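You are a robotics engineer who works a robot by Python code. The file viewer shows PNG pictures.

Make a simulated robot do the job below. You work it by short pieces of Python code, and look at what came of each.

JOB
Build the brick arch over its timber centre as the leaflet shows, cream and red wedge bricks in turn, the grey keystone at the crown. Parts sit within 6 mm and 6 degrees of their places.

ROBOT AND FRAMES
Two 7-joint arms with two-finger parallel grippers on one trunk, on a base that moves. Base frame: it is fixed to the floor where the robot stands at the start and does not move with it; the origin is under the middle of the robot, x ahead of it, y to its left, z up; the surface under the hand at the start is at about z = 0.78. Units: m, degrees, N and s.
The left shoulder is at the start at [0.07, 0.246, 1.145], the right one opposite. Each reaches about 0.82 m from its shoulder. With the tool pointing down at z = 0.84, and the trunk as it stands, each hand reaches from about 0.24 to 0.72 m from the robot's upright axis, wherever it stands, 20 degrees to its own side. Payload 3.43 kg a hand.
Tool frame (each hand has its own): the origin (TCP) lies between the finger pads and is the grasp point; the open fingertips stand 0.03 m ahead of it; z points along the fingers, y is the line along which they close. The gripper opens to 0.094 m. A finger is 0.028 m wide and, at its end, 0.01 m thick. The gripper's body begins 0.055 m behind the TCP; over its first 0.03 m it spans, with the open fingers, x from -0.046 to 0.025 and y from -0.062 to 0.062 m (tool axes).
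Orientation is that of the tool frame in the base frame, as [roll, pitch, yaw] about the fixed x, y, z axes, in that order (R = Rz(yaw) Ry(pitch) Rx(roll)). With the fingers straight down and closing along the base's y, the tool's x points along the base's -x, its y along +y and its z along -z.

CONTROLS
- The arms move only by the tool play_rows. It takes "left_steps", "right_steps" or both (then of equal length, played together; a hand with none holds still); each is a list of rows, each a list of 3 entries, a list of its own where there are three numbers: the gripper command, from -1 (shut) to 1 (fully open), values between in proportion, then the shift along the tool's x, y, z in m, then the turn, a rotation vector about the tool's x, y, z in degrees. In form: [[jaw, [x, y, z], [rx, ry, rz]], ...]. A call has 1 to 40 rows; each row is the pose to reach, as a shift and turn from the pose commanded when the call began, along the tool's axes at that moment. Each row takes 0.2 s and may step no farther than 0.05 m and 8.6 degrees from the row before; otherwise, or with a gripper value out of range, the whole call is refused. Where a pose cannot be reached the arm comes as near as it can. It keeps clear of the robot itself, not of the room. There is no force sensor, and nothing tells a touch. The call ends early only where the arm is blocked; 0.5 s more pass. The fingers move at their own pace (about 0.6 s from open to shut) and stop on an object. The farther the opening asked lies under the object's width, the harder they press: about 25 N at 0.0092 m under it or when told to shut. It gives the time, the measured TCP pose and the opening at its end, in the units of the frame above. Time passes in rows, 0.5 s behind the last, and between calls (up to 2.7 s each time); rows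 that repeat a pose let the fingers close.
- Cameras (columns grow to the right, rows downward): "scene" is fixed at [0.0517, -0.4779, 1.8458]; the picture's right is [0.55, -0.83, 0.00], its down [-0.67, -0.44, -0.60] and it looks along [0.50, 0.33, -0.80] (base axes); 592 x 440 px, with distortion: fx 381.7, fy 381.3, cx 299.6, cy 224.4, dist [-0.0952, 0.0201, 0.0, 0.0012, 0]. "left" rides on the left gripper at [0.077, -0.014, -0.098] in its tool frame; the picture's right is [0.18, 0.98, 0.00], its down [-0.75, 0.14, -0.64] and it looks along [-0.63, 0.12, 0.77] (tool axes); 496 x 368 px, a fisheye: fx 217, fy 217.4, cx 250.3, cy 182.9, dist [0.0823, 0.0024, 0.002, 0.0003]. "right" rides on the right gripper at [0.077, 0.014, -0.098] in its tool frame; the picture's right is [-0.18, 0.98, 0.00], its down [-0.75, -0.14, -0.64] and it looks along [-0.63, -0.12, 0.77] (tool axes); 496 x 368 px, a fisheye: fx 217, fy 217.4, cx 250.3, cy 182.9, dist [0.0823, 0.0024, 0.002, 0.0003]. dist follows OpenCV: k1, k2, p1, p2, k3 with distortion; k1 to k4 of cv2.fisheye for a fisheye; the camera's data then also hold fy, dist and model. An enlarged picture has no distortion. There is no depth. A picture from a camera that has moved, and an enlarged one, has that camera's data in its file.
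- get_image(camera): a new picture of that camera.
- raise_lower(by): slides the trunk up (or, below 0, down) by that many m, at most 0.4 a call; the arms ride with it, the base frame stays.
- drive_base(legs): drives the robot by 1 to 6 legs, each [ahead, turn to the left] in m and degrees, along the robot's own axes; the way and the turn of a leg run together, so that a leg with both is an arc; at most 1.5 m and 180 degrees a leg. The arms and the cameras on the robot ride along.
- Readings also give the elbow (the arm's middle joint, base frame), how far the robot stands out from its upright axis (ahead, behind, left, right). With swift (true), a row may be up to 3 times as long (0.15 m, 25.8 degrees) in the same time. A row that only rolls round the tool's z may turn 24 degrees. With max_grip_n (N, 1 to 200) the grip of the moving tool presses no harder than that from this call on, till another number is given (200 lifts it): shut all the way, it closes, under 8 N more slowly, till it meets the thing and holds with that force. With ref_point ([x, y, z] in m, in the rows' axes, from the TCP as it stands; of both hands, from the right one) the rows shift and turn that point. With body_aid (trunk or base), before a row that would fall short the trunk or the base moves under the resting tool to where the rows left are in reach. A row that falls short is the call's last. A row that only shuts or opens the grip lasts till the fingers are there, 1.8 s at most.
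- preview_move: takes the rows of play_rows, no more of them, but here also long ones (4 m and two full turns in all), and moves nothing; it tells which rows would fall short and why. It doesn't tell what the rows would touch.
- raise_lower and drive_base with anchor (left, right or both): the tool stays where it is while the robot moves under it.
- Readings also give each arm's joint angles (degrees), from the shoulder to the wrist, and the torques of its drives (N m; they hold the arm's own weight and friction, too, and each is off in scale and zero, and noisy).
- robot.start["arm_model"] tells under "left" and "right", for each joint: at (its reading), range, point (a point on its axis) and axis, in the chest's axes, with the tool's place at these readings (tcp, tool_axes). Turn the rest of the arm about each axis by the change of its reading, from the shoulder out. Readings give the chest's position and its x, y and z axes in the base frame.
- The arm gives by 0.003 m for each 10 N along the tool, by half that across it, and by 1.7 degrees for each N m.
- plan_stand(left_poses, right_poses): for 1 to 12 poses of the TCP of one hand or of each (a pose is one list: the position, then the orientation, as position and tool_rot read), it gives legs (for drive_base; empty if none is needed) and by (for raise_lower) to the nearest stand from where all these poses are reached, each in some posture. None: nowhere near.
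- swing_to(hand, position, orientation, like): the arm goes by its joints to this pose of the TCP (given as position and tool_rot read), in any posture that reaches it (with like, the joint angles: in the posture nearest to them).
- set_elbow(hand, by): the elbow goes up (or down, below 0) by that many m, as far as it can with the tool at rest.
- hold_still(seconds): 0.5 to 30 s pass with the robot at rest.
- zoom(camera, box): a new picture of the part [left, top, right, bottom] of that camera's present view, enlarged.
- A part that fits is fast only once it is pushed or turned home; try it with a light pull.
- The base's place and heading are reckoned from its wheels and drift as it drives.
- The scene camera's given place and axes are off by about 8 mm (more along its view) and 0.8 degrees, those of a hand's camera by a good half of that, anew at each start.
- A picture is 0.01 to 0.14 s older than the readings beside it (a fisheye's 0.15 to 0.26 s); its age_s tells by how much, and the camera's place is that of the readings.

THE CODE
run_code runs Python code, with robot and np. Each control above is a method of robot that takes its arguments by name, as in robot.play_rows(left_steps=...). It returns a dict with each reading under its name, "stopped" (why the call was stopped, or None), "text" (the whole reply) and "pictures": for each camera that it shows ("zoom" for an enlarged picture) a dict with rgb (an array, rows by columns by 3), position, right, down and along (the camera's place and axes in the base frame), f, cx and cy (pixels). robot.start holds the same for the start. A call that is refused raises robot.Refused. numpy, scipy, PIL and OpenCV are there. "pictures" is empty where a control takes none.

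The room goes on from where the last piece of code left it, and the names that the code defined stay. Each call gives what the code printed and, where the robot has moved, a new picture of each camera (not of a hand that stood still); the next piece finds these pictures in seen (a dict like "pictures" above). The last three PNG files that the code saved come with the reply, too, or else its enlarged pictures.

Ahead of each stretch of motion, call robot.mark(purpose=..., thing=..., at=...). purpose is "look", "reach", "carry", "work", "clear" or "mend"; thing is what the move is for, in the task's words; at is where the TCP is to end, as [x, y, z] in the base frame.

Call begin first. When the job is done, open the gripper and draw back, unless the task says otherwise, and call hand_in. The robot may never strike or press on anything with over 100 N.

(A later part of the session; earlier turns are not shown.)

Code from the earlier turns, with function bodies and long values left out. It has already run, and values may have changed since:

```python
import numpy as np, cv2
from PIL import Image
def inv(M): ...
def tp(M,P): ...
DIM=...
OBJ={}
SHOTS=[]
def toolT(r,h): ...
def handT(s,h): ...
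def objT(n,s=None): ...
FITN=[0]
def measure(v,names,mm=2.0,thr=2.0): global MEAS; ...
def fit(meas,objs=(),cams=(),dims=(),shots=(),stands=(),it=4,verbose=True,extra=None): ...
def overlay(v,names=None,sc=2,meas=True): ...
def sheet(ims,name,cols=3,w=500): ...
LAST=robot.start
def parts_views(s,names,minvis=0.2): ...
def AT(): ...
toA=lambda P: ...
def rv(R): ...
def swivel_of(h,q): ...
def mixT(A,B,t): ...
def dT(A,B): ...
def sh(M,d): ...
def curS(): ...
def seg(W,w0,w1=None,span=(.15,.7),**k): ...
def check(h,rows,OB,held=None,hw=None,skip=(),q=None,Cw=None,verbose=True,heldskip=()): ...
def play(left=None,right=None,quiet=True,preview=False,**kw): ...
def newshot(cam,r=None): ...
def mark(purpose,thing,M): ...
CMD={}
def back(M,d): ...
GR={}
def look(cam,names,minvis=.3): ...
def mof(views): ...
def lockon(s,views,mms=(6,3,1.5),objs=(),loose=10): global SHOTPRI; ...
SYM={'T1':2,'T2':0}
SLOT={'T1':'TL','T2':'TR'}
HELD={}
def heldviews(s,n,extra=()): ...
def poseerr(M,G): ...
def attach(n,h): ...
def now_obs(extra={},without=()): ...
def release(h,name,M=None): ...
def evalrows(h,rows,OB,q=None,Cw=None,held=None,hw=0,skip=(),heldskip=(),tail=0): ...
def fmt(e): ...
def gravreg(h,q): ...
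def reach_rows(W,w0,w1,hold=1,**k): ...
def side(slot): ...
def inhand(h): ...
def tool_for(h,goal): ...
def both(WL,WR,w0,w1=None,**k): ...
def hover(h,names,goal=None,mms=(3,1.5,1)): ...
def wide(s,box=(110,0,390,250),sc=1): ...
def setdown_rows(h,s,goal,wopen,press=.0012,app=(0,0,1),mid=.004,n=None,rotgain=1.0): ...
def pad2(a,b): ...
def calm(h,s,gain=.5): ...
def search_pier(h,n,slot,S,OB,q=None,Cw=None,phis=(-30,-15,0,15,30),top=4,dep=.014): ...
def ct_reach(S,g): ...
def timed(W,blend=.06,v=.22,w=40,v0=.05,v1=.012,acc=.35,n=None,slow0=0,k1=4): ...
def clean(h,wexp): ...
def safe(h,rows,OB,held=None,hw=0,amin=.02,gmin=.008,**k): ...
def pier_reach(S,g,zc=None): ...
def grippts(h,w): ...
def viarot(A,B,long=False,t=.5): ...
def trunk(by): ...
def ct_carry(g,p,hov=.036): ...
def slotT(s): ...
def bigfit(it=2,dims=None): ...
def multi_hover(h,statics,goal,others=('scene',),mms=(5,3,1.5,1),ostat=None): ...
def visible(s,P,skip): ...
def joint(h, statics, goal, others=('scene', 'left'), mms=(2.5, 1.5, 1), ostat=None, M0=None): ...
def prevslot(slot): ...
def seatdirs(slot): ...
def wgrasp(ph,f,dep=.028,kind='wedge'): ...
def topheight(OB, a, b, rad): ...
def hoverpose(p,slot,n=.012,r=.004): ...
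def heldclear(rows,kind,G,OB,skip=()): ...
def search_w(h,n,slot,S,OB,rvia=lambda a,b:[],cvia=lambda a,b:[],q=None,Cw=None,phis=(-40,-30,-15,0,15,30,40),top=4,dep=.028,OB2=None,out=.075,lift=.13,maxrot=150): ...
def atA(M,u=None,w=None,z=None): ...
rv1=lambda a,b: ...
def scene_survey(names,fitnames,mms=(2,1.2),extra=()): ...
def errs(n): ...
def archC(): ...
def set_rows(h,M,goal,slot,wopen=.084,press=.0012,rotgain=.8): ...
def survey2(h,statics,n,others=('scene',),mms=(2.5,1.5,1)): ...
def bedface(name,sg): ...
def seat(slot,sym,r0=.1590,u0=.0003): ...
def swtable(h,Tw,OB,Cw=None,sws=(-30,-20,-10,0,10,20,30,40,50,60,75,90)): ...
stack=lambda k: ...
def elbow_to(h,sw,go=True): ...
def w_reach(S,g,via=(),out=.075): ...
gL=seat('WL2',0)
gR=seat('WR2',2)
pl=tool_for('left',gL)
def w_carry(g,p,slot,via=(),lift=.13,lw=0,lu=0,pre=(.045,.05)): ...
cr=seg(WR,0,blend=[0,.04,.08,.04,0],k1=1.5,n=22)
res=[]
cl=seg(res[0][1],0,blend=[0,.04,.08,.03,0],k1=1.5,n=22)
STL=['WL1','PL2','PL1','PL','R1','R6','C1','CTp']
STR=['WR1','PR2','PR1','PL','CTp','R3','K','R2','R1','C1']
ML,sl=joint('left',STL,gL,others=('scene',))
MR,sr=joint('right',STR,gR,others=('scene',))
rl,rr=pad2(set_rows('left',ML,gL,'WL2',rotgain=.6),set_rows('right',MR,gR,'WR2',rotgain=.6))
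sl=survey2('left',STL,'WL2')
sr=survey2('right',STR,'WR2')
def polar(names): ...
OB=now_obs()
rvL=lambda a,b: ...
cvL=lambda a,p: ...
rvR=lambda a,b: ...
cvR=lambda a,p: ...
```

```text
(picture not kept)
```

```python
SLOT.update(C1='WL3',C4='WR3');SYM.update(C1=0,C4=0);GR['C1']=wgrasp(7,1,.024);GR['C4']=wgrasp(0,1,.026)
gl=objT('C1')@GR['C1'];gr=objT('C4')@GR['C4']
def to_hover(h,g,via,out=.075,hv=.10):
    S=CMD[h];a=sh(back(S,out),[0,0,.02]);b=back(g,hv);V=via(a,b);return [S,a]+V+[b],[0,.02]+[.07]*len(V)+[0]
WL,bl=to_hover('left',gl,rvL);WR,br=to_hover('right',gr,rvR)
n=max(len(timed(WL,blend=bl)[0]),len(timed(WR,blend=br)[0]))+2;al=seg(WL,.084,blend=bl,n=n);ar=seg(WR,.084,blend=br,n=n)
check('left',al,OB);check('right',ar,OB);play(left=al,right=ar,preview=True)
if safe('left',al,OB) and safe('right',ar,OB):
    mark('reach','cream wedge bricks',gl);r=play(left=al,right=ar)
    for h,nm in(('left',['C1','PL','CTp','K','PL1']),('right',['C4','C6','C5'])):
        s2,vs=look(h,nm,.2);lockon(s2,vs);print('hand-cmd',poseerr(handT(s2,h),CMD[h]));calm(h,s2,.6)
    al2=reach_rows([CMD['left'],gl],.084,.084,v=.10,v1=.008);ar2=reach_rows([CMD['right'],gr],.084,.084,v=.10,v1=.008,n=len(al2)-2)
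    check('left',al2,OB,hw=.062);check('right',ar2,OB,hw=.062)
Image.fromarray(np.zeros((8,8,3),np.uint8)).save('z.png')
```

```text
left 19 rows; ikerr 0.0001; margin 16 (j1 row 2); q4min 62; maxdq 10; swivel [35. 39. 33. 23. 11.  2.  0.] qend [132.   7.  -6.  98.  22. -41. -96.]
   arm min 0.0871 CTp row 18 | 99 99 99 99 99 99 99 99 99 99 99 99 99 99 99 97 91 88 87
   hand min 0.0113 WL2 row 0 | 11 11 15 29 34 32 25 26 29 36 41 45 48 48 51 51 49 47 45
right 19 rows; ikerr 0.0001; margin 21 (j1 row 9); q4min 78; maxdq 8; swivel [59. 54. 47. 37. 26. 15. 12.] qend [129.  35. -11.  78.  -3. -53.  75.]
   arm min 0.1837 leaflet row 0 | 99 99 99 99 99 99 99 99 99 99 99 99 99 99 99 99 99 99 99
   hand min 0.0111 WR2 row 0 | 11 11 19 53 88 99 99 99 99 99 99 91 78 65 54 46 42 40 39
every row is in reach
n19 err0.000 mg16 dq10 tr373 q4 62 arm 0.087 CTp hand 0.011 WL2 q [132, 7, -6, 98, 22, -41, -96]
n19 err0.000 mg21 dq8 tr318 q4 78 arm 0.184 leaflet hand 0.011 WR2 q [129, 35, -11, 78, -3, -53, 75]
left t 128.8 at [0.1343 0.0602 0.9557] off mm [2.  0.2 2.3] deg [-0.1   0.01  0.15] w 0.0843 q [ 132.    2.   -9.   98.   32.  -43. -102.] sw -5 chest z 1.231
right t 128.8 at [ 0.0463 -0.7492  0.9518] off mm [ 0.1 -0.5 -0.3] deg [-0.11  0.2  -0.08] w 0.0842 q [129.  34. -12.  78.  -1. -53.  74.] sw 11 chest z 1.231
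n 399 median mm 0.078 inl 1.00
left e [ 1.1146 -0.5428  0.113  -0.0665 -0.1022 -0.106 ]
hand-cmd (array([1.  , 1.14, 2.21]), array([-0.18, -0.  ,  0.31]))
n 227 median mm 0.127 inl 0.89
right e [-0.2991  0.1677  0.0313  0.0216  0.464   0.1535]
hand-cmd (array([ 1.14, -0.14, -0.26]), array([ 0.32,  0.09, -0.24]))
left 10 rows; ikerr 0.0000; margin 25 (j2 row 0); q4min 90; maxdq 3; swivel [-5. -5. -4. -4. -4.] qend [ 116.    3.   -6.   90.   32.  -32. -106.]
   arm min 0.0411 CTp row 7 | 78 68 59 53 48 43 41 41 41 41
   hand min 0.0009 C1 row 9 | 33 18 13 11 11 11 11 11 11 0
right 10 rows; ikerr 0.0000; margin 44 (j1 row 0); q4min 69; maxdq 3; swivel [11. 10.  9.  9.  9.] qend [111.  36.  -4.  69.  -1. -45.  69.]
   arm min 0.1436 leaflet row 7 | 99 99 99 99 99 99 99 99 99 99
   hand min 0.0009 C4 row 9 | 31 17 13 11 11 11 11 11 11 0
at 129 s; pictures: scene, right, left, z.png
```

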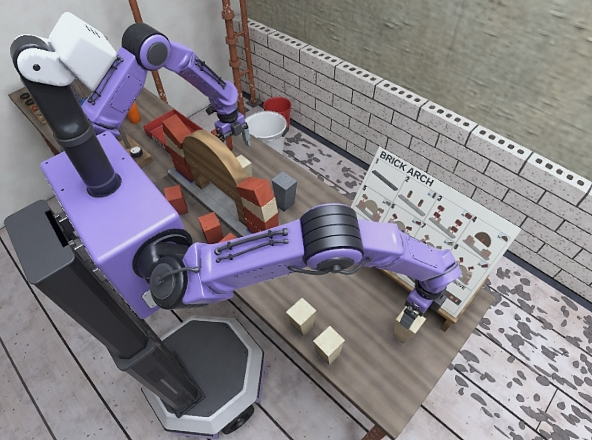

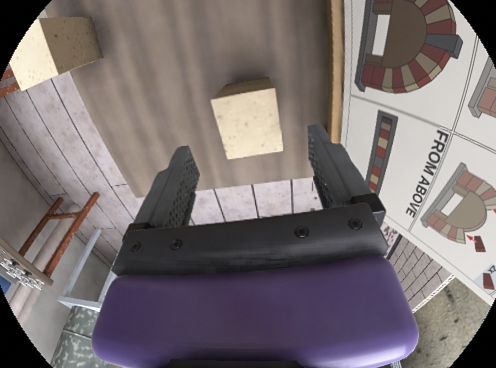

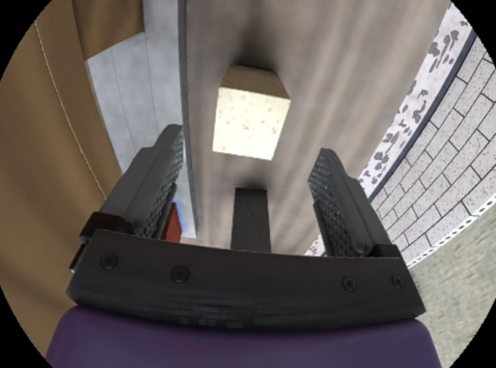

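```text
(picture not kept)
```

```python
mark('reach','cream wedge bricks',gl);r=play(left=al2,right=ar2)
if clean('left',.0604): attach('C1','left')
if clean('right',.0604): attach('C4','right')
OB=now_obs();gL=seat('WL3',0);gR=seat('WR3',0);pl=tool_for('left',gL);pr=tool_for('right',gR)
def opt_carry(h,p,slot,cands,OB,sw0=None,q=None,Cw=None,g=None,G=None,kind='wedge',top=2):
    res=[];g=CMD[h] if g is None else g;G=inv(inhand(h)) if G is None else G
    for c in cands:
        vias,lift,pre=c;V=[atA(mixT(g,p,t_),u=u_,w=w_,z=z_) for t_,u_,w_,z_ in vias];W=w_carry(g,p,slot,V,lift,pre=pre);bl=[0,.04]+[.08]*len(V)+[.03,0]
        rows=seg(W,0,blend=bl,k1=1.5);hc=min(heldclear(rows[1:-4],kind,G,OB),key=lambda x:x[0])
        if hc[0]<.008: continue
        e=evalrows(h,rows,OB,q,Cw,hw=.06);sw=np.degrees(swivel_of(h,e['Q'][-1]))
        if e['err']<.001: res.append((e['trav']+15*e['dq']+8*e['n']+20000*max(0,.022-hc[0])+20000*max(0,.02-e['cg'][0])+10000*max(0,.035-e['ca'][0])+(0 if sw0 is None else 2*abs(sw-sw0)),W,bl,c,hc,e,sw))
    res.sort(key=lambda x:x[0])
    for x in res[:top]: print(h,x[3],'held %.3f %s sw %.0f'%(*x[4],x[6]),fmt(x[5]))
    return res[0][1],res[0][2]
PRE=((.04,.04),(.03,.045))
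WL,bl=opt_carry('left',pl,'WL3',[([(t_,.135,w_,z_)],lf,pre) for t_ in(.1,.4) for w_ in(.17,.23) for z_ in(1.12,1.16) for lf in(.14,) for pre in PRE],OB,15)
WR,br=opt_carry('right',pr,'WR3',[([(t_,.02,w_,z_)],lf,pre) for t_ in(.5,.7) for w_ in(-.38,-.45) for z_ in(1.12,1.15) for lf in(.06,) for pre in PRE],OB)
def pair(WL,bl,WR,br,extra=1):
    n=max(len(timed(WL,blend=bl,k1=1.5)[0]),len(timed(WR,blend=br,k1=1.5)[0]))+extra;return seg(WL,0,blend=bl,k1=1.5,n=n),seg(WR,0,blend=br,k1=1.5,n=n)
cl,cr=pair(WL,bl,WR,br)
check('left',cl,OB,held=('wedge',inhand('left')),hw=.06);check('right',cr,OB,held=('wedge',inhand('right')),hw=.06);play(left=cl,right=cr,preview=True)
Image.fromarray(np.zeros((8,8,3),np.uint8)).save('z.png')
```

```text
left t 131.9 at [0.1328 0.0487 0.8556] off mm [1.2 1.  1.5] deg [-0.1   0.01  0.05] w 0.0602 q [ 116.    4.   -5.   91.   30.  -32. -105.] sw -3 chest z 1.2287
right t 131.9 at [ 0.0461 -0.7482  0.8543] off mm [-0.1  0.5  2.2] deg [-0.09 -0.3  -0.27] w 0.0604 q [112.  36.  -4.  70.  -2. -45.  70.] sw 9 chest z 1.2287
WL3 seat vs nominal (array([0.3 , 0.14, 0.01]), array([-0.18, -0.  , -0.  ]))
WR3 seat vs nominal (array([ 0.3 , -0.56,  0.4 ]), array([ 0.41,  0.  , -0.  ]))
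left ([(0.1, 0.135, 0.17, 1.16)], 0.14, (0.03, 0.045)) held 0.033 CTp sw 18 n19 err0.000 mg4 dq7 tr280 q4 92 arm 0.048 CTp hand 0.024 WL2 q [162, 42, -39, 102, 57, -99, -114]
left ([(0.1, 0.135, 0.17, 1.16)], 0.14, (0.04, 0.04)) held 0.038 WL2 sw 18 n19 err0.000 mg4 dq7 tr285 q4 92 arm 0.048 CTp hand 0.024 WL2 q [162, 42, -39, 102, 57, -99, -114]
right ([(0.7, 0.02, -0.38, 1.15)], 0.06, (0.03, 0.045)) held 0.019 WR2 sw 45 n21 err0.000 mg11 dq7 tr315 q4 71 arm 0.152 leaflet hand 0.023 WR2 q [132, 26, 39, 119, 35, -29, 77]
right ([(0.7, 0.02, -0.38, 1.15)], 0.06, (0.04, 0.04)) held 0.019 WR2 sw 45 n21 err0.000 mg11 dq7 tr315 q4 71 arm 0.152 leaflet hand 0.023 WR2 q [132, 26, 39, 119, 35, -29, 77]
left 22 rows; ikerr 0.0000; margin 4 (j1 row 16); q4min 92; maxdq 7; swivel [-3. -5.  1. 19. 17. 18.] qend [ 162.   42.  -39.  102.   57.  -99. -114.]
   arm min 0.0465 CTp row 0 | 46 53 65 86 99 99 99 99 99 99 99 99 99 99 99 99 99 99 99 99 99 99
   hand min 0.0242 WL2 row 21 | 46 53 53 53 53 57 64 66 75 85 81 75 70 67 65 63 59 49 39 31 26 24
   held min 0.0064 CTp row 21 | 12 34 60 79 79 80 80 79 79 72 60 50 42 39 40 39 35 27 18 11 8 6
right 22 rows; ikerr 0.0001; margin 11 (j1 row 11); q4min 71; maxdq 7; swivel [10. 17. 26. 32. 40. 44.] qend [132.  26.  39. 119.  35. -29.  77.]
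   arm min 0.1519 leaflet row 0 | 99 99 99 99 99 99 99 99 99 99 99 99 99 99 99 99 99 99 99 99 99 99
   hand min 0.0234 WR2 row 21 | 28 28 38 52 65 79 92 99 99 99 99 99 99 98 66 45 49 50 41 32 26 23
   held min 0.0063 CTp row 21 | 14 41 47 49 54 66 80 94 99 99 99 99 83 53 21 23 37 37 22 13 8 6
every row is in reach
at 132 s; pictures: scene, right, left, z.png
```

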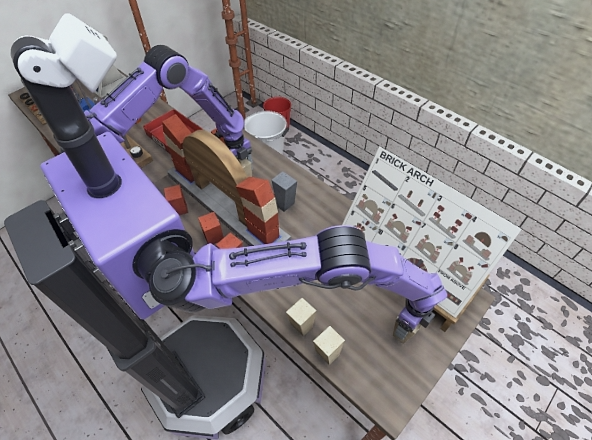

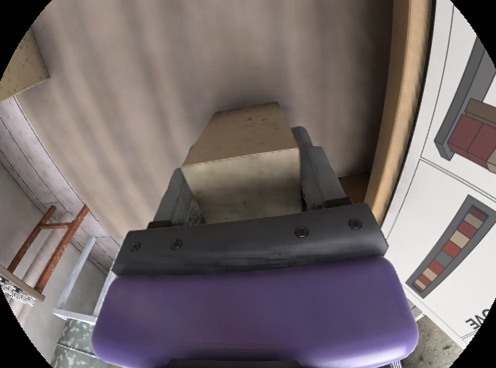

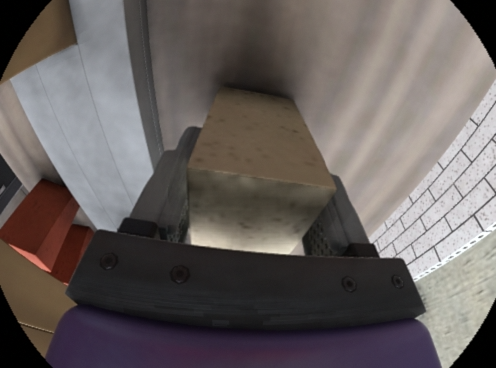

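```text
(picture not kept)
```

```python
mark('carry','cream wedge bricks',pl);r=play(left=cl+cl[-1:],right=cr+cr[-1:])
STL=['WL2','WL1','PL2','PL','R1','R6','CTp'];STR=['WR2','WR1','PL','CTp','R3','K','R2','R1','R6']
ML,sl=joint('left',STL,gL,others=('scene',));MR,sr=joint('right',STR,gR,others=('scene',))
def rn(M,g,slot):
    rad,nr=seatdirs(slot);d=(M[:3,3]-g[:3,3])*1000;print(slot,'radial %.1f normal %.1f u %.1f'%(d@rad,d@nr,d@AT()[:3,0]))
rn(ML,gL,'WL3');rn(MR,gR,'WR3')
sheet([overlay(v) for v in sl['hv']+sr['hv']],'a.png',4,400)
```

```text
left t 137.5 at [0.0006 0.1911 1.0829] off mm [ 0.3 -1.4 -0.6] deg [0.22 0.05 0.19] w 0.0602 q [ 154.   34.  -40.  103.   69. -104. -119.] sw 6 chest z 1.229
right t 137.5 at [ 0.0013 -0.191   1.0843] off mm [ 1.  -0.3  0. ] deg [-0.33 -0.11  0.11] w 0.0604 q [132.  26.  39. 119.  34. -29.  78.] sw 45 chest z 1.229
n 69 median mm 0.028 inl 1.00
left e [ 1.9692  0.3295 -0.5117 -0.1636 -0.1648  0.2997]
n 215 median mm 0.108 inl 0.92
err (array([ 0.67, -0.  , 10.05]), array([ 0.73, -0.73, -0.28])) sd [0.43 0.2  0.14 0.14 0.21 0.19] vs inhand (array([-0.17,  2.35, -0.56]), array([ 0.46, -0.7 , -0.49])) [('left', 49), ('scene', 97)]
n 599 median mm 0.112 inl 0.97
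right e [-0.0788 -0.7602  1.106   0.082  -0.1656  0.02  ]
n 777 median mm 0.111 inl 0.93
err (array([ 0.41,  2.75, 10.93]), array([-0.56, -0.22,  0.35])) sd [0.11 0.14 0.19 0.1  0.08 0.19] vs inhand (array([-0.37,  0.45, -0.58]), array([-0.08, -0.07,  0.18])) [('right', 101), ('scene', 77)]
WL3 radial 5.7 normal 8.9 u 0.7
WR3 radial 3.9 normal 11.0 u 0.4
at 137 s; pictures: scene, right, left, a.png
```

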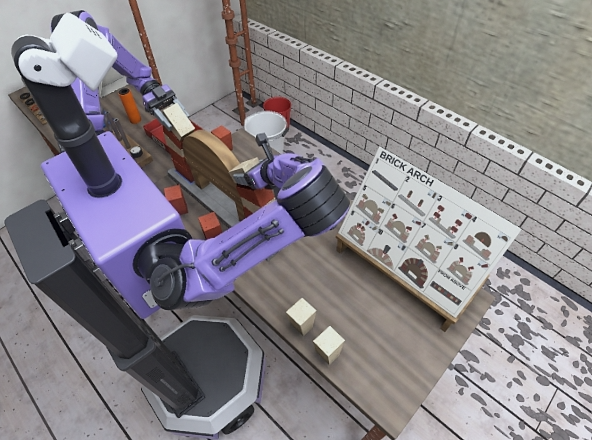

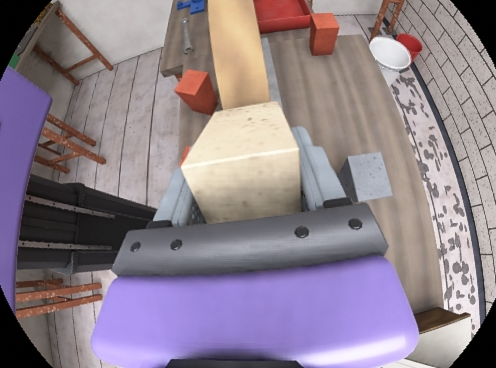

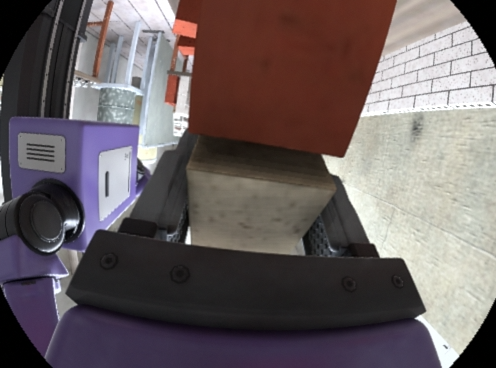

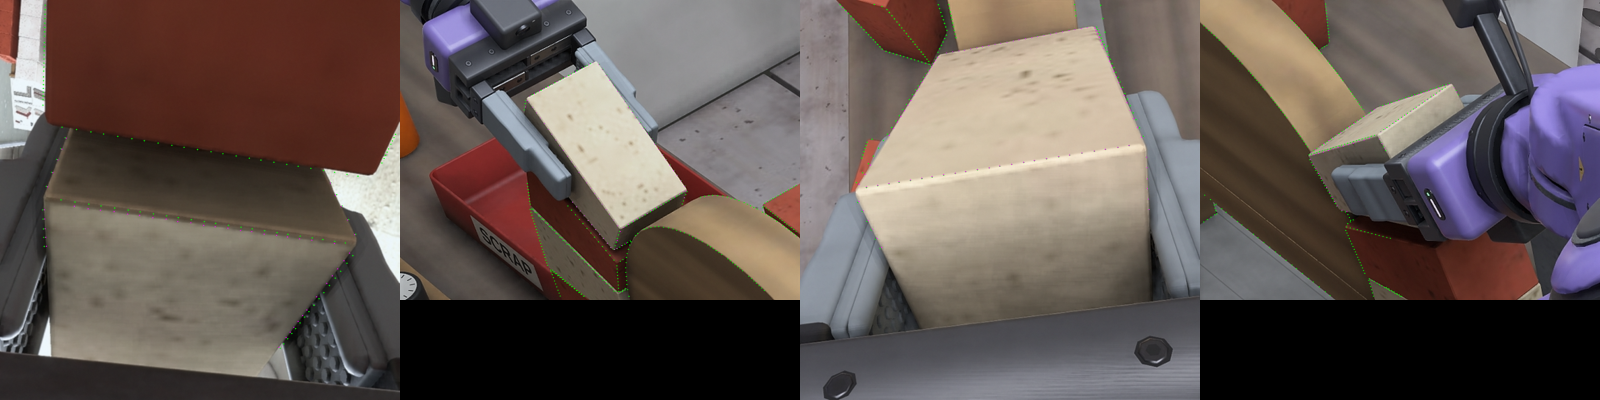

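```python
def joint(h,statics,goal,others=('scene',),mms=(2.5,1.5,1),ostat=None):
    k=HELD[h];n='tmp%d'%len(SHOTS);OBJ[n]=dict(kind=OBJ[k]['kind'],mode='free',T0=np.eye(4),q=np.zeros(6));OBJ[k]['gone']=True
    s=newshot(h);OBJ[n]['T0']=objT(k,s);FITN[0]+=1
    vs=parts_views(s,statics,.2);lockon(s,vs,mms=(4,2,1.5),loose=2);OBJ[n]['T0']=objT(k,s);FITN[0]+=1;ids=[s['id']];hv=heldviews(s,n)
    for c in others:
        so=newshot(c)
        if c!='scene': w_=parts_views(so,ostat or statics,.2);lockon(so,w_,mms=(4,2,1.5),loose=2);vs+=w_;ids.append(so['id'])
        hv+=parts_views(so,[n],.1)
    def tie():
        D=inv(objT(k,s))@objT(n);return np.r_[D[:3,3],rv(D[:3,:3])]/[.0015,.0004,.0015,.003,.01,.003]
    for mm in mms:
        for v in hv: measure(v,[n],mm)
        fit(mof(hv+vs),objs=[n],shots=ids,verbose=mm==mms[-1],extra=tie)
    M=objT(n);OBJ[n]['gone']=True;OBJ[k]['gone']=False
    print('err',poseerr(M,goal),'sd',(fit.sd(OBJ[n]['q'])*[1000,1000,1000,57.3,57.3,57.3]).round(2),'vs inhand',poseerr(M,objT(k,s)),[(v['cam'][0],sum(len(m['t']) for m in mof([v]))) for v in hv],'e',(s['e']*[1000,1000,1000,57.3,57.3,57.3]).round(1))
    s['hv']=hv;s['tmp']=n;return M,s
ML,sl=joint('left',STL,gL);MR,sr=joint('right',STR,gR);rn(ML,gL,'WL3');rn(MR,gR,'WR3')
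sheet([overlay(v) for v in sl['hv']],'a.png',3,500)
```

```text
n 70 median mm 0.054 inl 1.00
left e [ 1.9734  0.5733 -0.3134 -0.0258 -0.0001  0.0829]
n 246 median mm 0.158 inl 0.93
err (array([0.74, 0.3 , 9.84]), array([ 1.01, -0.27,  0.03])) sd [0.36 0.16 0.13 0.11 0.16 0.14] vs inhand (array([ 0.06,  2.58, -0.69]), array([ 0.72, -0.17, -0.14])) [('l', 31), ('l', 47), ('s', 98)] e [ 2.   0.4 -0.4 -0.  -0.   0.1]
n 598 median mm 0.109 inl 0.96
right e [-0.1151 -0.7589  1.0977  0.082  -0.1604  0.019 ]
n 891 median mm 0.104 inl 0.93
err (array([ 0.44,  2.77, 10.92]), array([-0.57, -0.18,  0.28])) sd [0.09 0.11 0.16 0.08 0.07 0.12] vs inhand (array([-0.35,  0.49, -0.57]), array([-0.09, -0.02,  0.11])) [('r', 114), ('r', 102), ('s', 77)] e [-0.5 -0.7  1.   0.1 -0.1  0. ]
WL3 radial 5.8 normal 8.6 u 0.7
WR3 radial 3.9 normal 11.0 u 0.4
at 137 s; pictures: a.png
```

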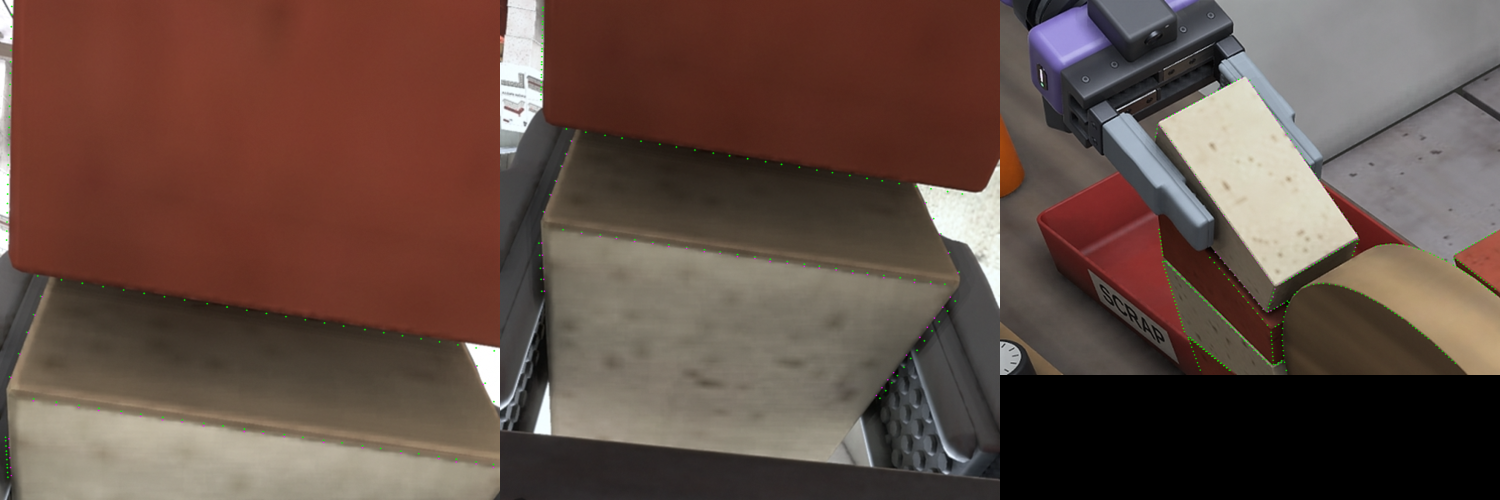

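```python
rl,rr=pad2(set_rows('left',ML,gL,'WL3',rotgain=.6),set_rows('right',MR,gR,'WR3',rotgain=.6))
mark('carry','cream wedge bricks',rl[-1][0]);r=play(left=rl,right=rr)
release('left','WL3',gL);release('right','WR3',gR)
sl=survey2('left',STL,'WL3');calm('left',sl);sr=survey2('right',STR,'WR3');calm('right',sr)
polar(['WL3','WR3'])
OB=now_obs()
rvL=lambda a,b:[atA(mixT(a,b,.4),u=.12,w=.27,z=1.10)]
cvL=lambda a,p:[atA(mixT(a,p,.3),u=.15,w=.22,z=1.17)]
o=search_w('left','R6','WL4',CMD['left'],OB,rvia=rvL,cvia=cvL,top=3,dep=.022,phis=(-25,-15,-7,0,10))
rvR=lambda a,b:[atA(mixT(a,b,.3),u=-.10,w=-.29,z=1.12)]
cvR=lambda a,p:[atA(mixT(a,p,.4),u=-.12,w=-.24,z=1.15)]
for n in('R3','R2'): o=search_w('right',n,'WR4',CMD['right'],OB,rvia=rvR,cvia=cvR,top=3,dep=.024,phis=(-30,-15,0,15,30),maxrot=170)
Image.fromarray(np.zeros((8,8,3),np.uint8)).save('z.png')
```

```text
left t 139.1 at [0.0003 0.1913 1.0729] off mm [ 0.6 -1.9  0.9] deg [ 0.23 -0.07  0.22] w 0.0844 q [ 152.   36.  -40.  102.   68. -104. -120.] sw 6 chest z 1.2285
right t 139.1 at [ 0.0007 -0.1935  1.0728] off mm [0.9 0.8 0.9] deg [-0.07  0.17 -0.04] w 0.0843 q [130.  28.  39. 119.  34. -27.  76.] sw 46 chest z 1.2285
n 79 median mm 0.190 inl 0.84
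left e [ 0.372  -1.4958  1.8284 -0.5442  0.5495  0.4317]
n 220 median mm 0.150 inl 0.95
WL3 err (array([-0.64, -0.2 , -0.01]), array([-0.24, -0.37, -0.18])) vs aim [-0.18  0.94 -0.29 -0.06  0.06 -0.4 ] [('left', 55), ('scene', 86)]
n 531 median mm 0.110 inl 0.98
right e [ 0.5294 -1.6953 -0.5748 -0.0695 -0.179  -0.0428]
n 716 median mm 0.105 inl 0.94
WR3 err (array([ 0.36, -0.28,  0.2 ]), array([-0.22, -0.42, -0.  ])) vs aim [-0.01 -0.06 -0.34 -0.24  0.62  0.35] [('right', 113), ('scene', 72)]
WL3: radial -0.17 toward-crown -0.10 u -0.69 mm | angle [-0.24 -0.37 -0.18] | gap to centre 0.46
WR3: radial +0.35 toward-crown +0.19 u +0.15 mm | angle [-0.22 -0.42 -0.  ] | gap to centre 0.42
R6 WL4 (0, 1, 0) cost 499 x [ 0.    0.75 -0.66] z [-0.   -0.66 -0.75] held 0.023 WL3
     n16 err0.000 mg12 dq9 tr269 q4 62 arm 0.050 WL3 hand 0.011 WL3 q [100, 8, -32, 62, 57, -56, -116]
     n17 err0.000 mg4 dq9 tr230 q4 64 arm 0.059 WL3 hand 0.011 WL3 q [161, 12, -40, 115, 63, -89, -121]
R6 WL4 (-7, 1, 0) cost 504 x [ 0.    0.82 -0.57] z [-0.   -0.57 -0.82] held 0.022 WL3
     n16 err0.000 mg13 dq9 tr280 q4 65 arm 0.061 WL3 hand 0.011 WL3 q [100, 3, -35, 65, 55, -51, -114]
     n17 err0.000 mg5 dq8 tr224 q4 67 arm 0.067 WL3 hand 0.009 WL3 q [160, 6, -40, 118, 63, -85, -123]
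R6 WL4 (10, 1, 0) cost 523 x [ 0.    0.62 -0.78] z [-0.   -0.78 -0.62] held 0.023 WL3
     n15 err0.000 mg12 dq9 tr258 q4 56 arm 0.035 WL3 hand 0.011 WL3 q [99, 16, -27, 56, 60, -65, -117]
     n17 err0.000 mg4 dq9 tr241 q4 58 arm 0.045 WL3 hand 0.011 WL3 q [160, 20, -40, 112, 66, -95, -120]
R3 WR4 (0, 0, 2) cost 961 x [0.   0.75 0.66] z [ 0.    0.66 -0.75] held 0.015 WR3
     n21 err0.000 mg4 dq35 tr431 q4 118 arm 0.053 WR3 hand 0.010 WR3 q [121, -19, 39, 118, -73, -28, 114]
     n21 err0.000 mg6 dq9 tr327 q4 113 arm 0.055 WR3 hand 0.011 WR3 q [135, 21, 50, 114, -5, -32, 129]
R3 WR4 (0, 0, 0) cost 1058 x [-0.   -0.75 -0.66] z [ 0.    0.66 -0.75] held 0.003 WR3
     n21 err0.000 mg4 dq35 tr431 q4 118 arm 0.053 WR3 hand 0.010 WR3 q [121, -19, 39, 118, -73, -28, 114]
     n20 err0.000 mg5 dq11 tr416 q4 113 arm 0.055 WR3 hand 0.011 WR3 q [102, 34, 82, 114, -51, -54, -9]
R2 WR4 (0, 0, 0) cost 1061 x [-0.   -0.75 -0.66] z [ 0.    0.66 -0.75] held 0.006 WR3
     n28 err0.000 mg4 dq16 tr442 q4 97 arm 0.030 WR3 hand -0.010 WR3 q [101, -19, 53, 97, -67, -57, 48]
     n17 err0.000 mg5 dq10 tr335 q4 98 arm 0.035 WR3 hand 0.011 WR3 q [100, 34, 85, 114, -53, -56, -8]
R2 WR4 (0, 0, 2) cost 1119 x [0.   0.75 0.66] z [ 0.    0.66 -0.75] held 0.029 CTp
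     n28 err0.000 mg4 dq16 tr442 q4 97 arm 0.030 WR3 hand -0.010 WR3 q [101, -19, 53, 97, -67, -57, 48]
     n28 err0.000 mg5 dq7 tr395 q4 98 arm 0.036 WR3 hand 0.011 WR3 q [137, 19, 48, 114, 1, -31, 123]
R2 WR4 (-15, 0, 2) cost 1150 x [0.   0.89 0.45] z [-0.    0.45 -0.89] held 0.028 WR3
     n28 err0.000 mg4 dq30 tr526 q4 107 arm 0.048 WR3 hand 0.010 WR3 q [109, -19, 47, 107, -95, -32, 64]
     n28 err0.000 mg5 dq9 tr446 q4 107 arm 0.050 WR3 hand 0.006 WR3 q [147, 6, 45, 109, 5, -42, 134]
at 139 s; pictures: scene, right, left, z.png
```

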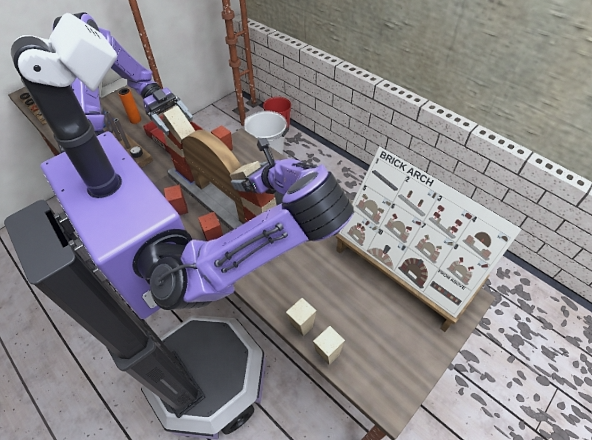

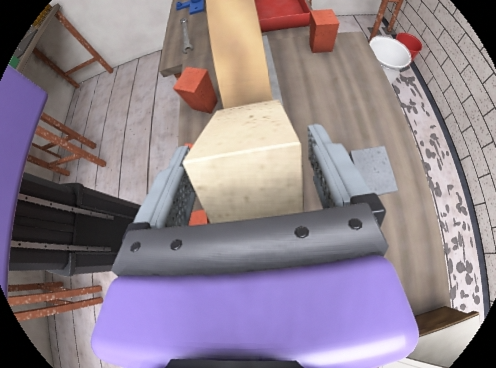

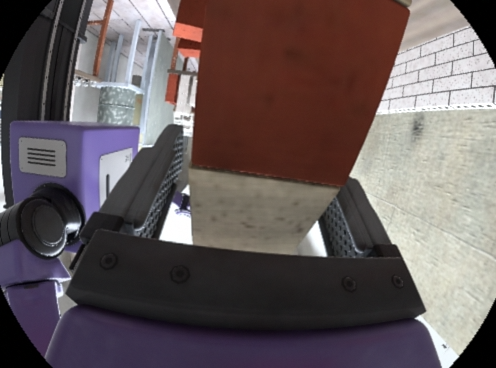

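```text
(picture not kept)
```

```python
print(' '*12,'     '.join('%3d'%s for s in(-30,-20,-10,0,10,20,30,40,50,60,75,90)))
for ph in(-10,0,7):
    g=objT('R3')@wgrasp(ph,0,.024)
    for h in('right','left'): print(ph,h,swtable(h,g,OB));print('   hover',swtable(h,back(g,.1),OB))
G=wgrasp(0,0,.024);g=objT('R3')@G;S=CMD['right'];a=sh(back(S,.075),[0,0,.02]);b=back(g,.09);res=[]
for t_ in(.3,.6,.9):
  for u_ in(-.08,-.13):
    for w_ in(-.28,-.34):
      for z_ in(1.02,1.08):
        W=[S,a,atA(mixT(a,b,t_),u=u_,w=w_,z=z_),b];rows=seg(W,.084,blend=[0,.02,.07,0],v=.16,w=32);e=evalrows('right',rows+seg([b,g],.084,v=.1),OB)
        if e['err']<.001: res.append((e['trav']+15*e['dq']+20000*max(0,.0105-e['cg'][0]),(t_,u_,w_,z_),e,W))
res.sort(key=lambda x:x[0])
for x in res[:4]: print(x[1],fmt(x[2]))
print(np.degrees(res[0][2]['Q']).round()[::2])
```

```text
-30     -20     -10       0      10      20      30      40      50      60      75      90
-10 right d0.36 111/-38 105/-32 100/-25  95/-18  90/-11  86/-4   81/2    77/9    75/16   74/21   75/21   80/21 
   hover d0.30 146/-20 142/-15 138/-9  134/-3  129/1   125/7   121/10  117/10  113/10  110/10  108/10  107/10 
-10 left d0.35 112/-38 106/-32 100/-25  94/-18  88/-11  78/-4   70/3    63/10   58/15   50/16    8/18  -17/20 
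   hover d0.31 146/-20 142/-15 137/-9  131/-4  126/1   120/7   115/10  109/10  104/10  100/10   75/10   29/10 
0 right d0.38  78/-37  73/-30  68/-23  63/-16  59/-8   55/-1   52/5    50/12   49/19   48/25   48/26   51/26 
   hover d0.34 102/-22 100/-16  97/-9   94/-3   90/3    87/10   83/16   80/17   77/17   74/17   71/17   69/17 
0 left d0.37  78/-36  73/-29  67/-22  62/-14  57/-7   51/0    44/7    39/14   35/21   31/24    3/24  -27/24 
   hover d0.33 102/-21  99/-15  95/-8   91/-1   86/4    82/11   77/15   73/15   68/15   64/15   60/15   25/15 
7 right d0.39  54/-37  50/-29  45/-22  41/-14  37/-7   33/0    31/7    29/13   28/20   27/26   28/30   30/30 
   hover d0.36  71/-24  70/-17  68/-10  65/-3   63/3    60/10   58/16   55/22   52/23   50/23   46/23   44/23 
7 left d0.38  54/-36  49/-28  44/-20  39/-12  34/-5   30/2    26/9    22/16   19/23   16/27    0/27  -33/27 
   hover d0.35  71/-23  69/-15  66/-8   63/-1   60/6    56/13   52/20   48/20   44/20   41/20   36/20   22/20 
(0.6, -0.13, -0.28, 1.08) n29 err0.000 mg4 dq11 tr418 q4 118 arm 0.053 WR3 hand 0.011 WR3 q [121, -19, 39, 118, -73, -28, 114]
(0.6, -0.08, -0.34, 1.02) n29 err0.000 mg4 dq11 tr422 q4 118 arm 0.053 WR3 hand 0.011 WR3 q [121, -19, 39, 118, -73, -28, 114]
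(0.9, -0.13, -0.28, 1.08) n31 err0.000 mg4 dq11 tr431 q4 118 arm 0.053 WR3 hand 0.011 WR3 q [121, -19, 39, 118, -73, -28, 114]
(0.6, -0.08, -0.34, 1.08) n29 err0.000 mg4 dq11 tr433 q4 118 arm 0.053 WR3 hand 0.011 WR3 q [121, -19, 39, 118, -73, -28, 114]
[[133.  29.  37. 119.  33. -30.  78.]
 [144.  34.  31. 121.  33. -40.  85.]
 [148.  33.  28. 123.  27. -46.  83.]
 [151.  30.  28. 126.  22. -48.  80.]
 [154.  28.  28. 129.  17. -48.  76.]
 [156.  24.  30. 132.  12. -47.  72.]
 [156.  19.  32. 135.   6. -43.  68.]
 [155.  10.  36. 135.   0. -37.  65.]
 [152.  -3.  40. 133.  -6. -29.  63.]
 [150. -17.  43. 128. -10. -24.  63.]
 [147. -19.  45. 126. -26. -24.  76.]
 [141. -19.  44. 125. -39. -24.  87.]
 [131. -19.  42. 122. -58. -26. 103.]
 [123. -19.  39. 119. -70. -27. 112.]
 [121. -19.  39. 118. -73. -28. 114.]]
at 139 s; pictures: none, as the robot has not moved
```

```python
SLOT.update(R6='WL4',R3='WR4');SYM.update(R6=0,R3=2);GR['R6']=wgrasp(-4,1,.022);GR['R3']=G
gl=objT('R6')@GR['R6'];gr=objT('R3')@GR['R3']
ar=seg(res[0][3],.084,blend=[0,.02,.07,0],v=.16,w=32);WL,bl=to_hover('left',gl,rvL);al=seg(WL,.084,blend=bl,n=len(ar))
check('left',al,OB);check('right',ar,OB);play(left=al,right=ar,preview=True)
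if safe('left',al,OB) and safe('right',ar,OB):
    mark('reach','red wedge bricks',gl);r=play(left=al,right=ar)
    for h,nm in(('left',['R6','PL','PL1','PL2']),('right',['R3','PL','PR1','PR2','R2'])):
        s2,vs=look(h,nm,.2);lockon(s2,vs,loose=2);print('hand-cmd',poseerr(handT(s2,h),CMD[h]));calm(h,s2,.6)
    al2=reach_rows([CMD['left'],gl],.084,.084,v=.08,v1=.008);ar2=reach_rows([CMD['right'],gr],.084,.084,v=.08,v1=.008,n=len(al2)-2)
    check('left',al2,OB,hw=.062);check('right',ar2,OB,hw=.062);play(left=al2,right=ar2,preview=True)
Image.fromarray(np.zeros((8,8,3),np.uint8)).save('z.png')
```

```text
left 22 rows; ikerr 0.0001; margin 12 (j1 row 3); q4min 74; maxdq 6; swivel [  6.   9.  -2. -16. -29. -33.] qend [ 114.    0.  -37.   74.   55.  -60. -114.]
   arm min 0.1027 WL3 row 21 | 99 99 99 99 99 99 99 99 99 99 99 99 99 99 99 99 99 99 99 99 99 99
   hand min 0.0116 WL3 row 0 | 11 11 12 18 29 29 27 24 26 35 45 54 63 72 80 81 68 60 54 51 50 48
right 22 rows; ikerr 0.0000; margin 4 (j2 row 21); q4min 119; maxdq 8; swivel [45. 41. 35. 28. 16. 12.] qend [146. -19.  45. 126. -29. -24.  79.]
   arm min 0.0840 WR3 row 21 | 99 99 99 99 99 99 99 99 99 99 99 99 99 99 99 99 99 99 94 88 85 84
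   hand min 0.0111 WR3 row 0 | 11 13 24 29 25 21 17 13 14 20 28 37 45 48 38 34 33 40 48 44 40 38
every row is in reach
n22 err0.000 mg12 dq6 tr247 q4 74 arm 0.103 WL3 hand 0.012 WL3 q [114, 0, -37, 74, 55, -60, -114]
n22 err0.000 mg4 dq8 tr296 q4 119 arm 0.084 WR3 hand 0.011 WR3 q [146, -19, 45, 126, -29, -24, 79]
left t 145.7 at [0.1934 0.2306 0.9563] off mm [0.4 0.5 0.4] deg [-0.1   0.1   0.06] w 0.0844 q [ 114.    1.  -37.   74.   54.  -60. -114.] sw -33 chest z 1.2311
right t 145.7 at [-0.1279 -0.2006  0.9446] off mm [1.5 0.2 0.5] deg [-0.01  0.2   0.01] w 0.0843 q [133.  -8.  49. 125. -54. -38. 103.] sw 30 chest z 1.2311
n 356 median mm 0.132 inl 0.82
left e [ 0.0103 -0.0938  1.4573 -0.0772  0.0058 -0.0036]
hand-cmd (array([ 0.05,  0.76, -1.13]), array([-0.02,  0.03,  0.07]))
n 505 median mm 0.137 inl 0.99
right e [ 0.587   0.4379  0.2428  0.0894 -0.0854  0.0305]
hand-cmd (array([0.66, 1.56, 0.68]), array([-0.03,  0.12,  0.01]))
left 11 rows; ikerr 0.0000; margin 24 (j2 row 0); q4min 64; maxdq 2; swivel [-33. -34. -34. -34. -34. -34.] qend [ 100.    5.  -34.   64.   56.  -53. -115.]
   arm min 0.0585 WL3 row 8 | 96 89 84 76 69 64 60 59 58 58 58
   hand min 0.0009 R6 row 10 | 36 23 14 14 11 11 11 11 11 11 0
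right 11 rows; ikerr 0.0000; margin 4 (j2 row 4); q4min 118; maxdq 5; swivel [29. 27. 24. 27. 28. 28.] qend [121. -19.  38. 118. -74. -28. 115.]
   arm min 0.0531 WR3 row 8 | 71 66 61 58 56 54 53 53 53 53 53
   hand min 0.0009 R3 row 10 | 27 17 13 11 11 11 11 11 11 11 0
every row is in reach
at 146 s; pictures: scene, right, left, z.png
```

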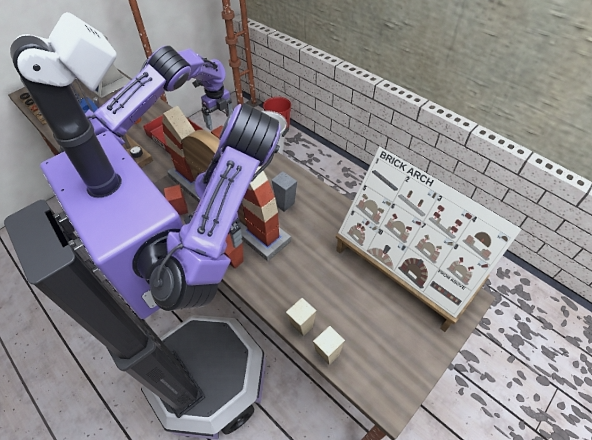

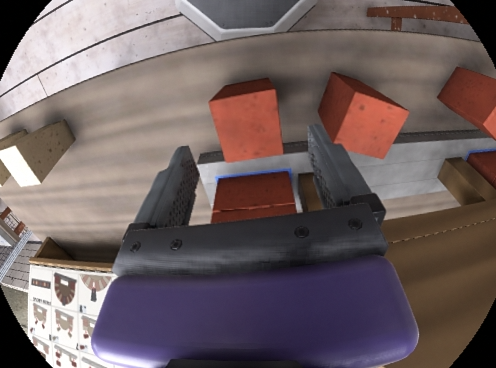

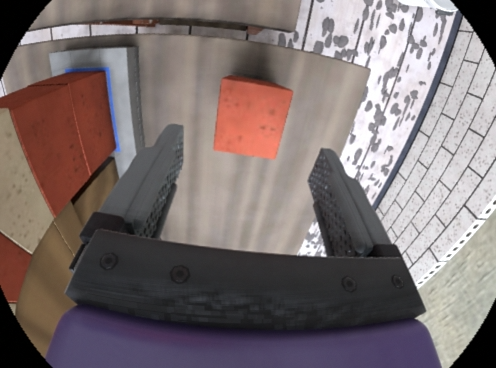

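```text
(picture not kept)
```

```python
import inspect
mark('reach','red wedge bricks',gl)
r=play(left=al2,right=ar2)
print(LAST['left_width'],LAST['right_width'],clean('left',.0604),clean('right',.0604))
for h in ('left','right'): print(h,dT(curS()@toolT(LAST,h),CMD[h]))
if clean('left',.0604): attach('R6','left')
if clean('right',.0604): attach('R3','right')
print(HELD)
```

```text
left t 148.9 at [0.1932 0.2375 0.8562] off mm [-0.1  0.5  0.1] deg [-0.1   0.1   0.06] w 0.0604 q [ 100.    5.  -34.   64.   56.  -53. -115.] sw -34 chest z 1.2291
right t 148.9 at [-0.1289 -0.2009  0.8538] off mm [ 0.4 -0.1 -0.3] deg [0.09 0.2  0.01] w 0.0602 q [114. -10.  42. 117. -78. -40. 118.] sw 40 chest z 1.2291
0.0604 0.0602 True True
left (np.float64(0.0005628339169319187), np.float64(0.15166077633631203))
right (np.float64(0.0005184955490923929), np.float64(0.2236691169799655))
{'left': 'R6h', 'right': 'R3h'}
at 149 s; pictures: scene, right, left
```

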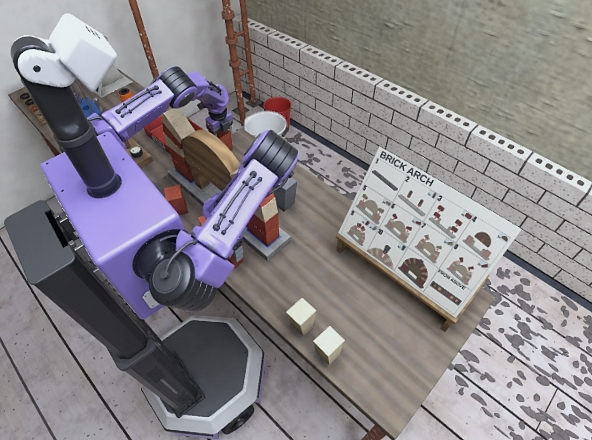

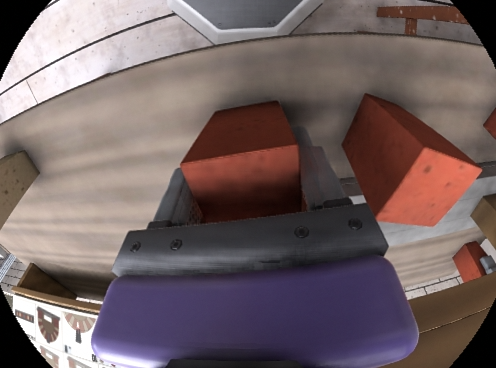

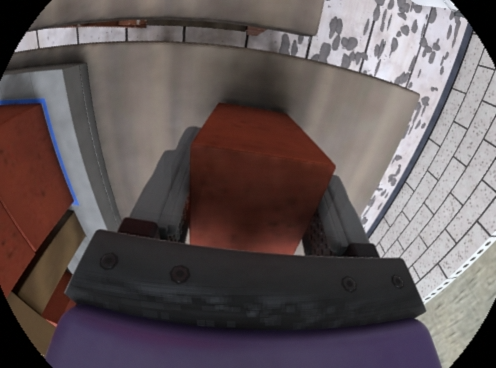

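```python
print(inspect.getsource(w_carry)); print(PRE)
OB=now_obs(); gL=seat('WL4',0); gR=seat('WR4',2); pl=tool_for('left',gL); pr=tool_for('right',gR)
for h,p in (('left',pl),('right',pr)):
    print(h,'from',toA(CMD[h][:3,3]).round(3),'to',toA(p[:3,3]).round(3), 'tool z in A',(AT()[:3,:3].T@p[:3,2]).round(2),'x',(AT()[:3,:3].T@p[:3,0]).round(2),dT(CMD[h],p))
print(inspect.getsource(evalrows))
```

```text
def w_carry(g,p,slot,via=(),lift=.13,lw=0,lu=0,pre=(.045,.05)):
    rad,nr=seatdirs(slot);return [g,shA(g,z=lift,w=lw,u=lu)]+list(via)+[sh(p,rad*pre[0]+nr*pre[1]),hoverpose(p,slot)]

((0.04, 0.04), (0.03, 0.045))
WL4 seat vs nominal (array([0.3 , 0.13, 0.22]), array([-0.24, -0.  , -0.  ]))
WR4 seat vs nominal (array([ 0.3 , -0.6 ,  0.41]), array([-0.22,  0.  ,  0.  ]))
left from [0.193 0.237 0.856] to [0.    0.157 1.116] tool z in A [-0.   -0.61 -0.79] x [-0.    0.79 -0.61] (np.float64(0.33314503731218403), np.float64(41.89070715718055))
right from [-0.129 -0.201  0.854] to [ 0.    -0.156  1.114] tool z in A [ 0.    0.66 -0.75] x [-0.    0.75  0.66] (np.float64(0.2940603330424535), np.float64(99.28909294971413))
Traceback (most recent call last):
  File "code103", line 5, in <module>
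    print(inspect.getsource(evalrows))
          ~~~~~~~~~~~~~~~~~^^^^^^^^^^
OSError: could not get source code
at 149 s; pictures: none, as the robot has not moved
```

```python
import itertools,time
t0=time.time()
cl=[([(t,u,w,z)],lift,pre) for t in (.3,.5) for u,w,z in ((.15,.22,1.17),(.12,.22,1.16),(.15,.20,1.14),(.12,.2,1.18)) for lift in (.10,.13) for pre in PRE[:1]]
WL_,bl_=opt_carry('left',pl,'WL4',cl,OB)
print(time.time()-t0)
cr=[([(t,u,w,z)],lift,pre) for t in (.3,.45) for u,w,z in ((-.12,-.24,1.15),(-.12,-.30,1.17),(-.10,-.24,1.18),(-.13,-.2,1.18)) for lift in (.10,.14) for pre in PRE[:1]]
WR_,br_=opt_carry('right',pr,'WR4',cr,OB)
print(time.time()-t0)
```

```text
left ([(0.5, 0.12, 0.2, 1.18)], 0.1, (0.04, 0.04)) held 0.021 WL3 sw -5 n16 err0.000 mg4 dq8 tr213 q4 66 arm 0.064 WL3 hand 0.022 WL3 q [162, 8, -40, 117, 63, -88, -120]
left ([(0.3, 0.12, 0.2, 1.18)], 0.13, (0.04, 0.04)) held 0.020 WL3 sw -6 n17 err0.000 mg4 dq7 tr219 q4 66 arm 0.064 WL3 hand 0.022 WL3 q [162, 7, -40, 117, 63, -88, -120]
2.655256986618042
right ([(0.45, -0.13, -0.2, 1.18)], 0.1, (0.04, 0.04)) held 0.033 WR3 sw 49 n20 err0.000 mg14 dq10 tr299 q4 113 arm 0.052 WR3 hand 0.023 WR3 q [132, 23, 55, 113, -13, -35, 138]
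right ([(0.45, -0.13, -0.2, 1.18)], 0.14, (0.04, 0.04)) held 0.033 WR3 sw 49 n21 err0.000 mg14 dq10 tr303 q4 113 arm 0.052 WR3 hand 0.023 WR3 q [133, 23, 54, 113, -13, -34, 137]
5.310733795166016
at 149 s; pictures: none, as the robot has not moved
```

```python
ra,rb=pair(WL_,bl_,WR_,br_,extra=2)
ra=ra+ra[-1:];rb=rb+rb[-1:]
print(len(ra))
print(fmt(evalrows('left',ra,OB,None,None,hw=.06)));print(fmt(evalrows('right',rb,OB,None,None,hw=.06)))
print(min(heldclear(ra[1:-5],'wedge',inv(inhand('left')),OB),key=lambda x:x[0]),min(heldclear(rb[1:-5],'wedge',inv(inhand('right')),OB),key=lambda x:x[0]))
r=play(left=ra,right=rb,preview=True)
```

```text
23
n23 err0.000 mg4 dq6 tr216 q4 65 arm 0.062 WL3 hand 0.022 WL3 q [162, 8, -40, 117, 63, -88, -120]
n23 err0.000 mg14 dq9 tr300 q4 113 arm 0.052 WR3 hand 0.023 WR3 q [132, 23, 55, 113, -13, -35, 138]
(np.float64(0.023057456509402836), 'WL3') (np.float64(0.032994727223062056), 'WR3')
every row is in reach
at 149 s; pictures: scene
```

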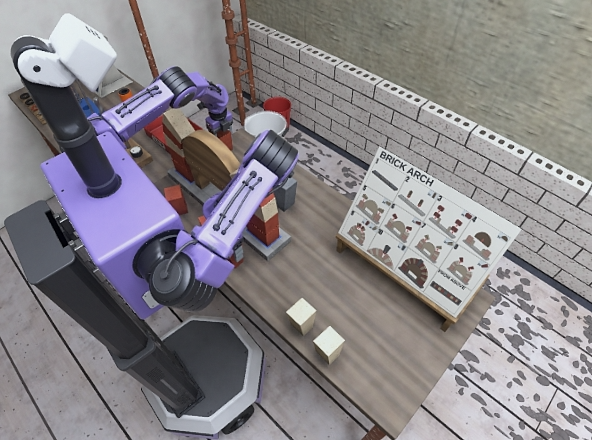

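```python
mark('carry','red wedge bricks',pl)
r=play(left=ra,right=rb)
STL=['WL3','WL2','WL1','PL2','PL','R1','CTp']; STR=['WR3','WR2','WR1','PL','CTp','K','R2','R1']
ML,sL=joint('left',STL,gL); MR,sR=joint('right',STR,gR)
sheet([overlay(v) for v in sL['hv']+sR['hv']],'z.png',2,420)
```

```text
left t 154.7 at [-0.      0.1527  1.1281] off mm [-0.3  1.1  0.6] deg [ 0.24 -0.   -0.02] w 0.0604 q [ 155.   -1.  -45.  117.   75.  -96. -124.] sw -18 chest z 1.2295
right t 154.7 at [ 0.0018 -0.1501  1.1264] off mm [1.5 0.5 0.3] deg [ 0.06 -0.07  0.11] w 0.0602 q [132.  23.  55. 113. -13. -34. 138.] sw 49 chest z 1.2295
n 68 median mm 0.064 inl 1.00
left e [ 1.7698  0.1964  1.2319 -0.0292 -0.017   0.0878]
n 274 median mm 0.112 inl 0.98
err (array([ 0.47, -2.69, 11.01]), array([ 0.9 , -0.12, -0.15])) sd [0.3  0.15 0.13 0.11 0.16 0.13] vs inhand (array([-0.02,  0.79,  0.38]), array([ 0.65, -0.07, -0.07])) [('l', 61), ('l', 69), ('s', 76)] e [ 1.9 -0.   0.8 -0.  -0.   0.1]
n 421 median mm 0.092 inl 1.00
right e [ 0.5629 -0.1665  0.8164  0.034  -0.2002  0.0136]
n 666 median mm 0.097 inl 1.00
err (array([ 0.9 ,  5.96, 11.65]), array([-0.4 , -0.26,  0.21])) sd [0.12 0.12 0.2  0.09 0.08 0.13] vs inhand (array([-0.07,  0.21,  0.12]), array([-0.27, -0.14,  0.09])) [('r', 118), ('r', 104), ('s', 23)] e [ 0.  -0.1  0.7  0.  -0.1 -0. ]
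at 155 s; pictures: scene, right, left, z.png
```

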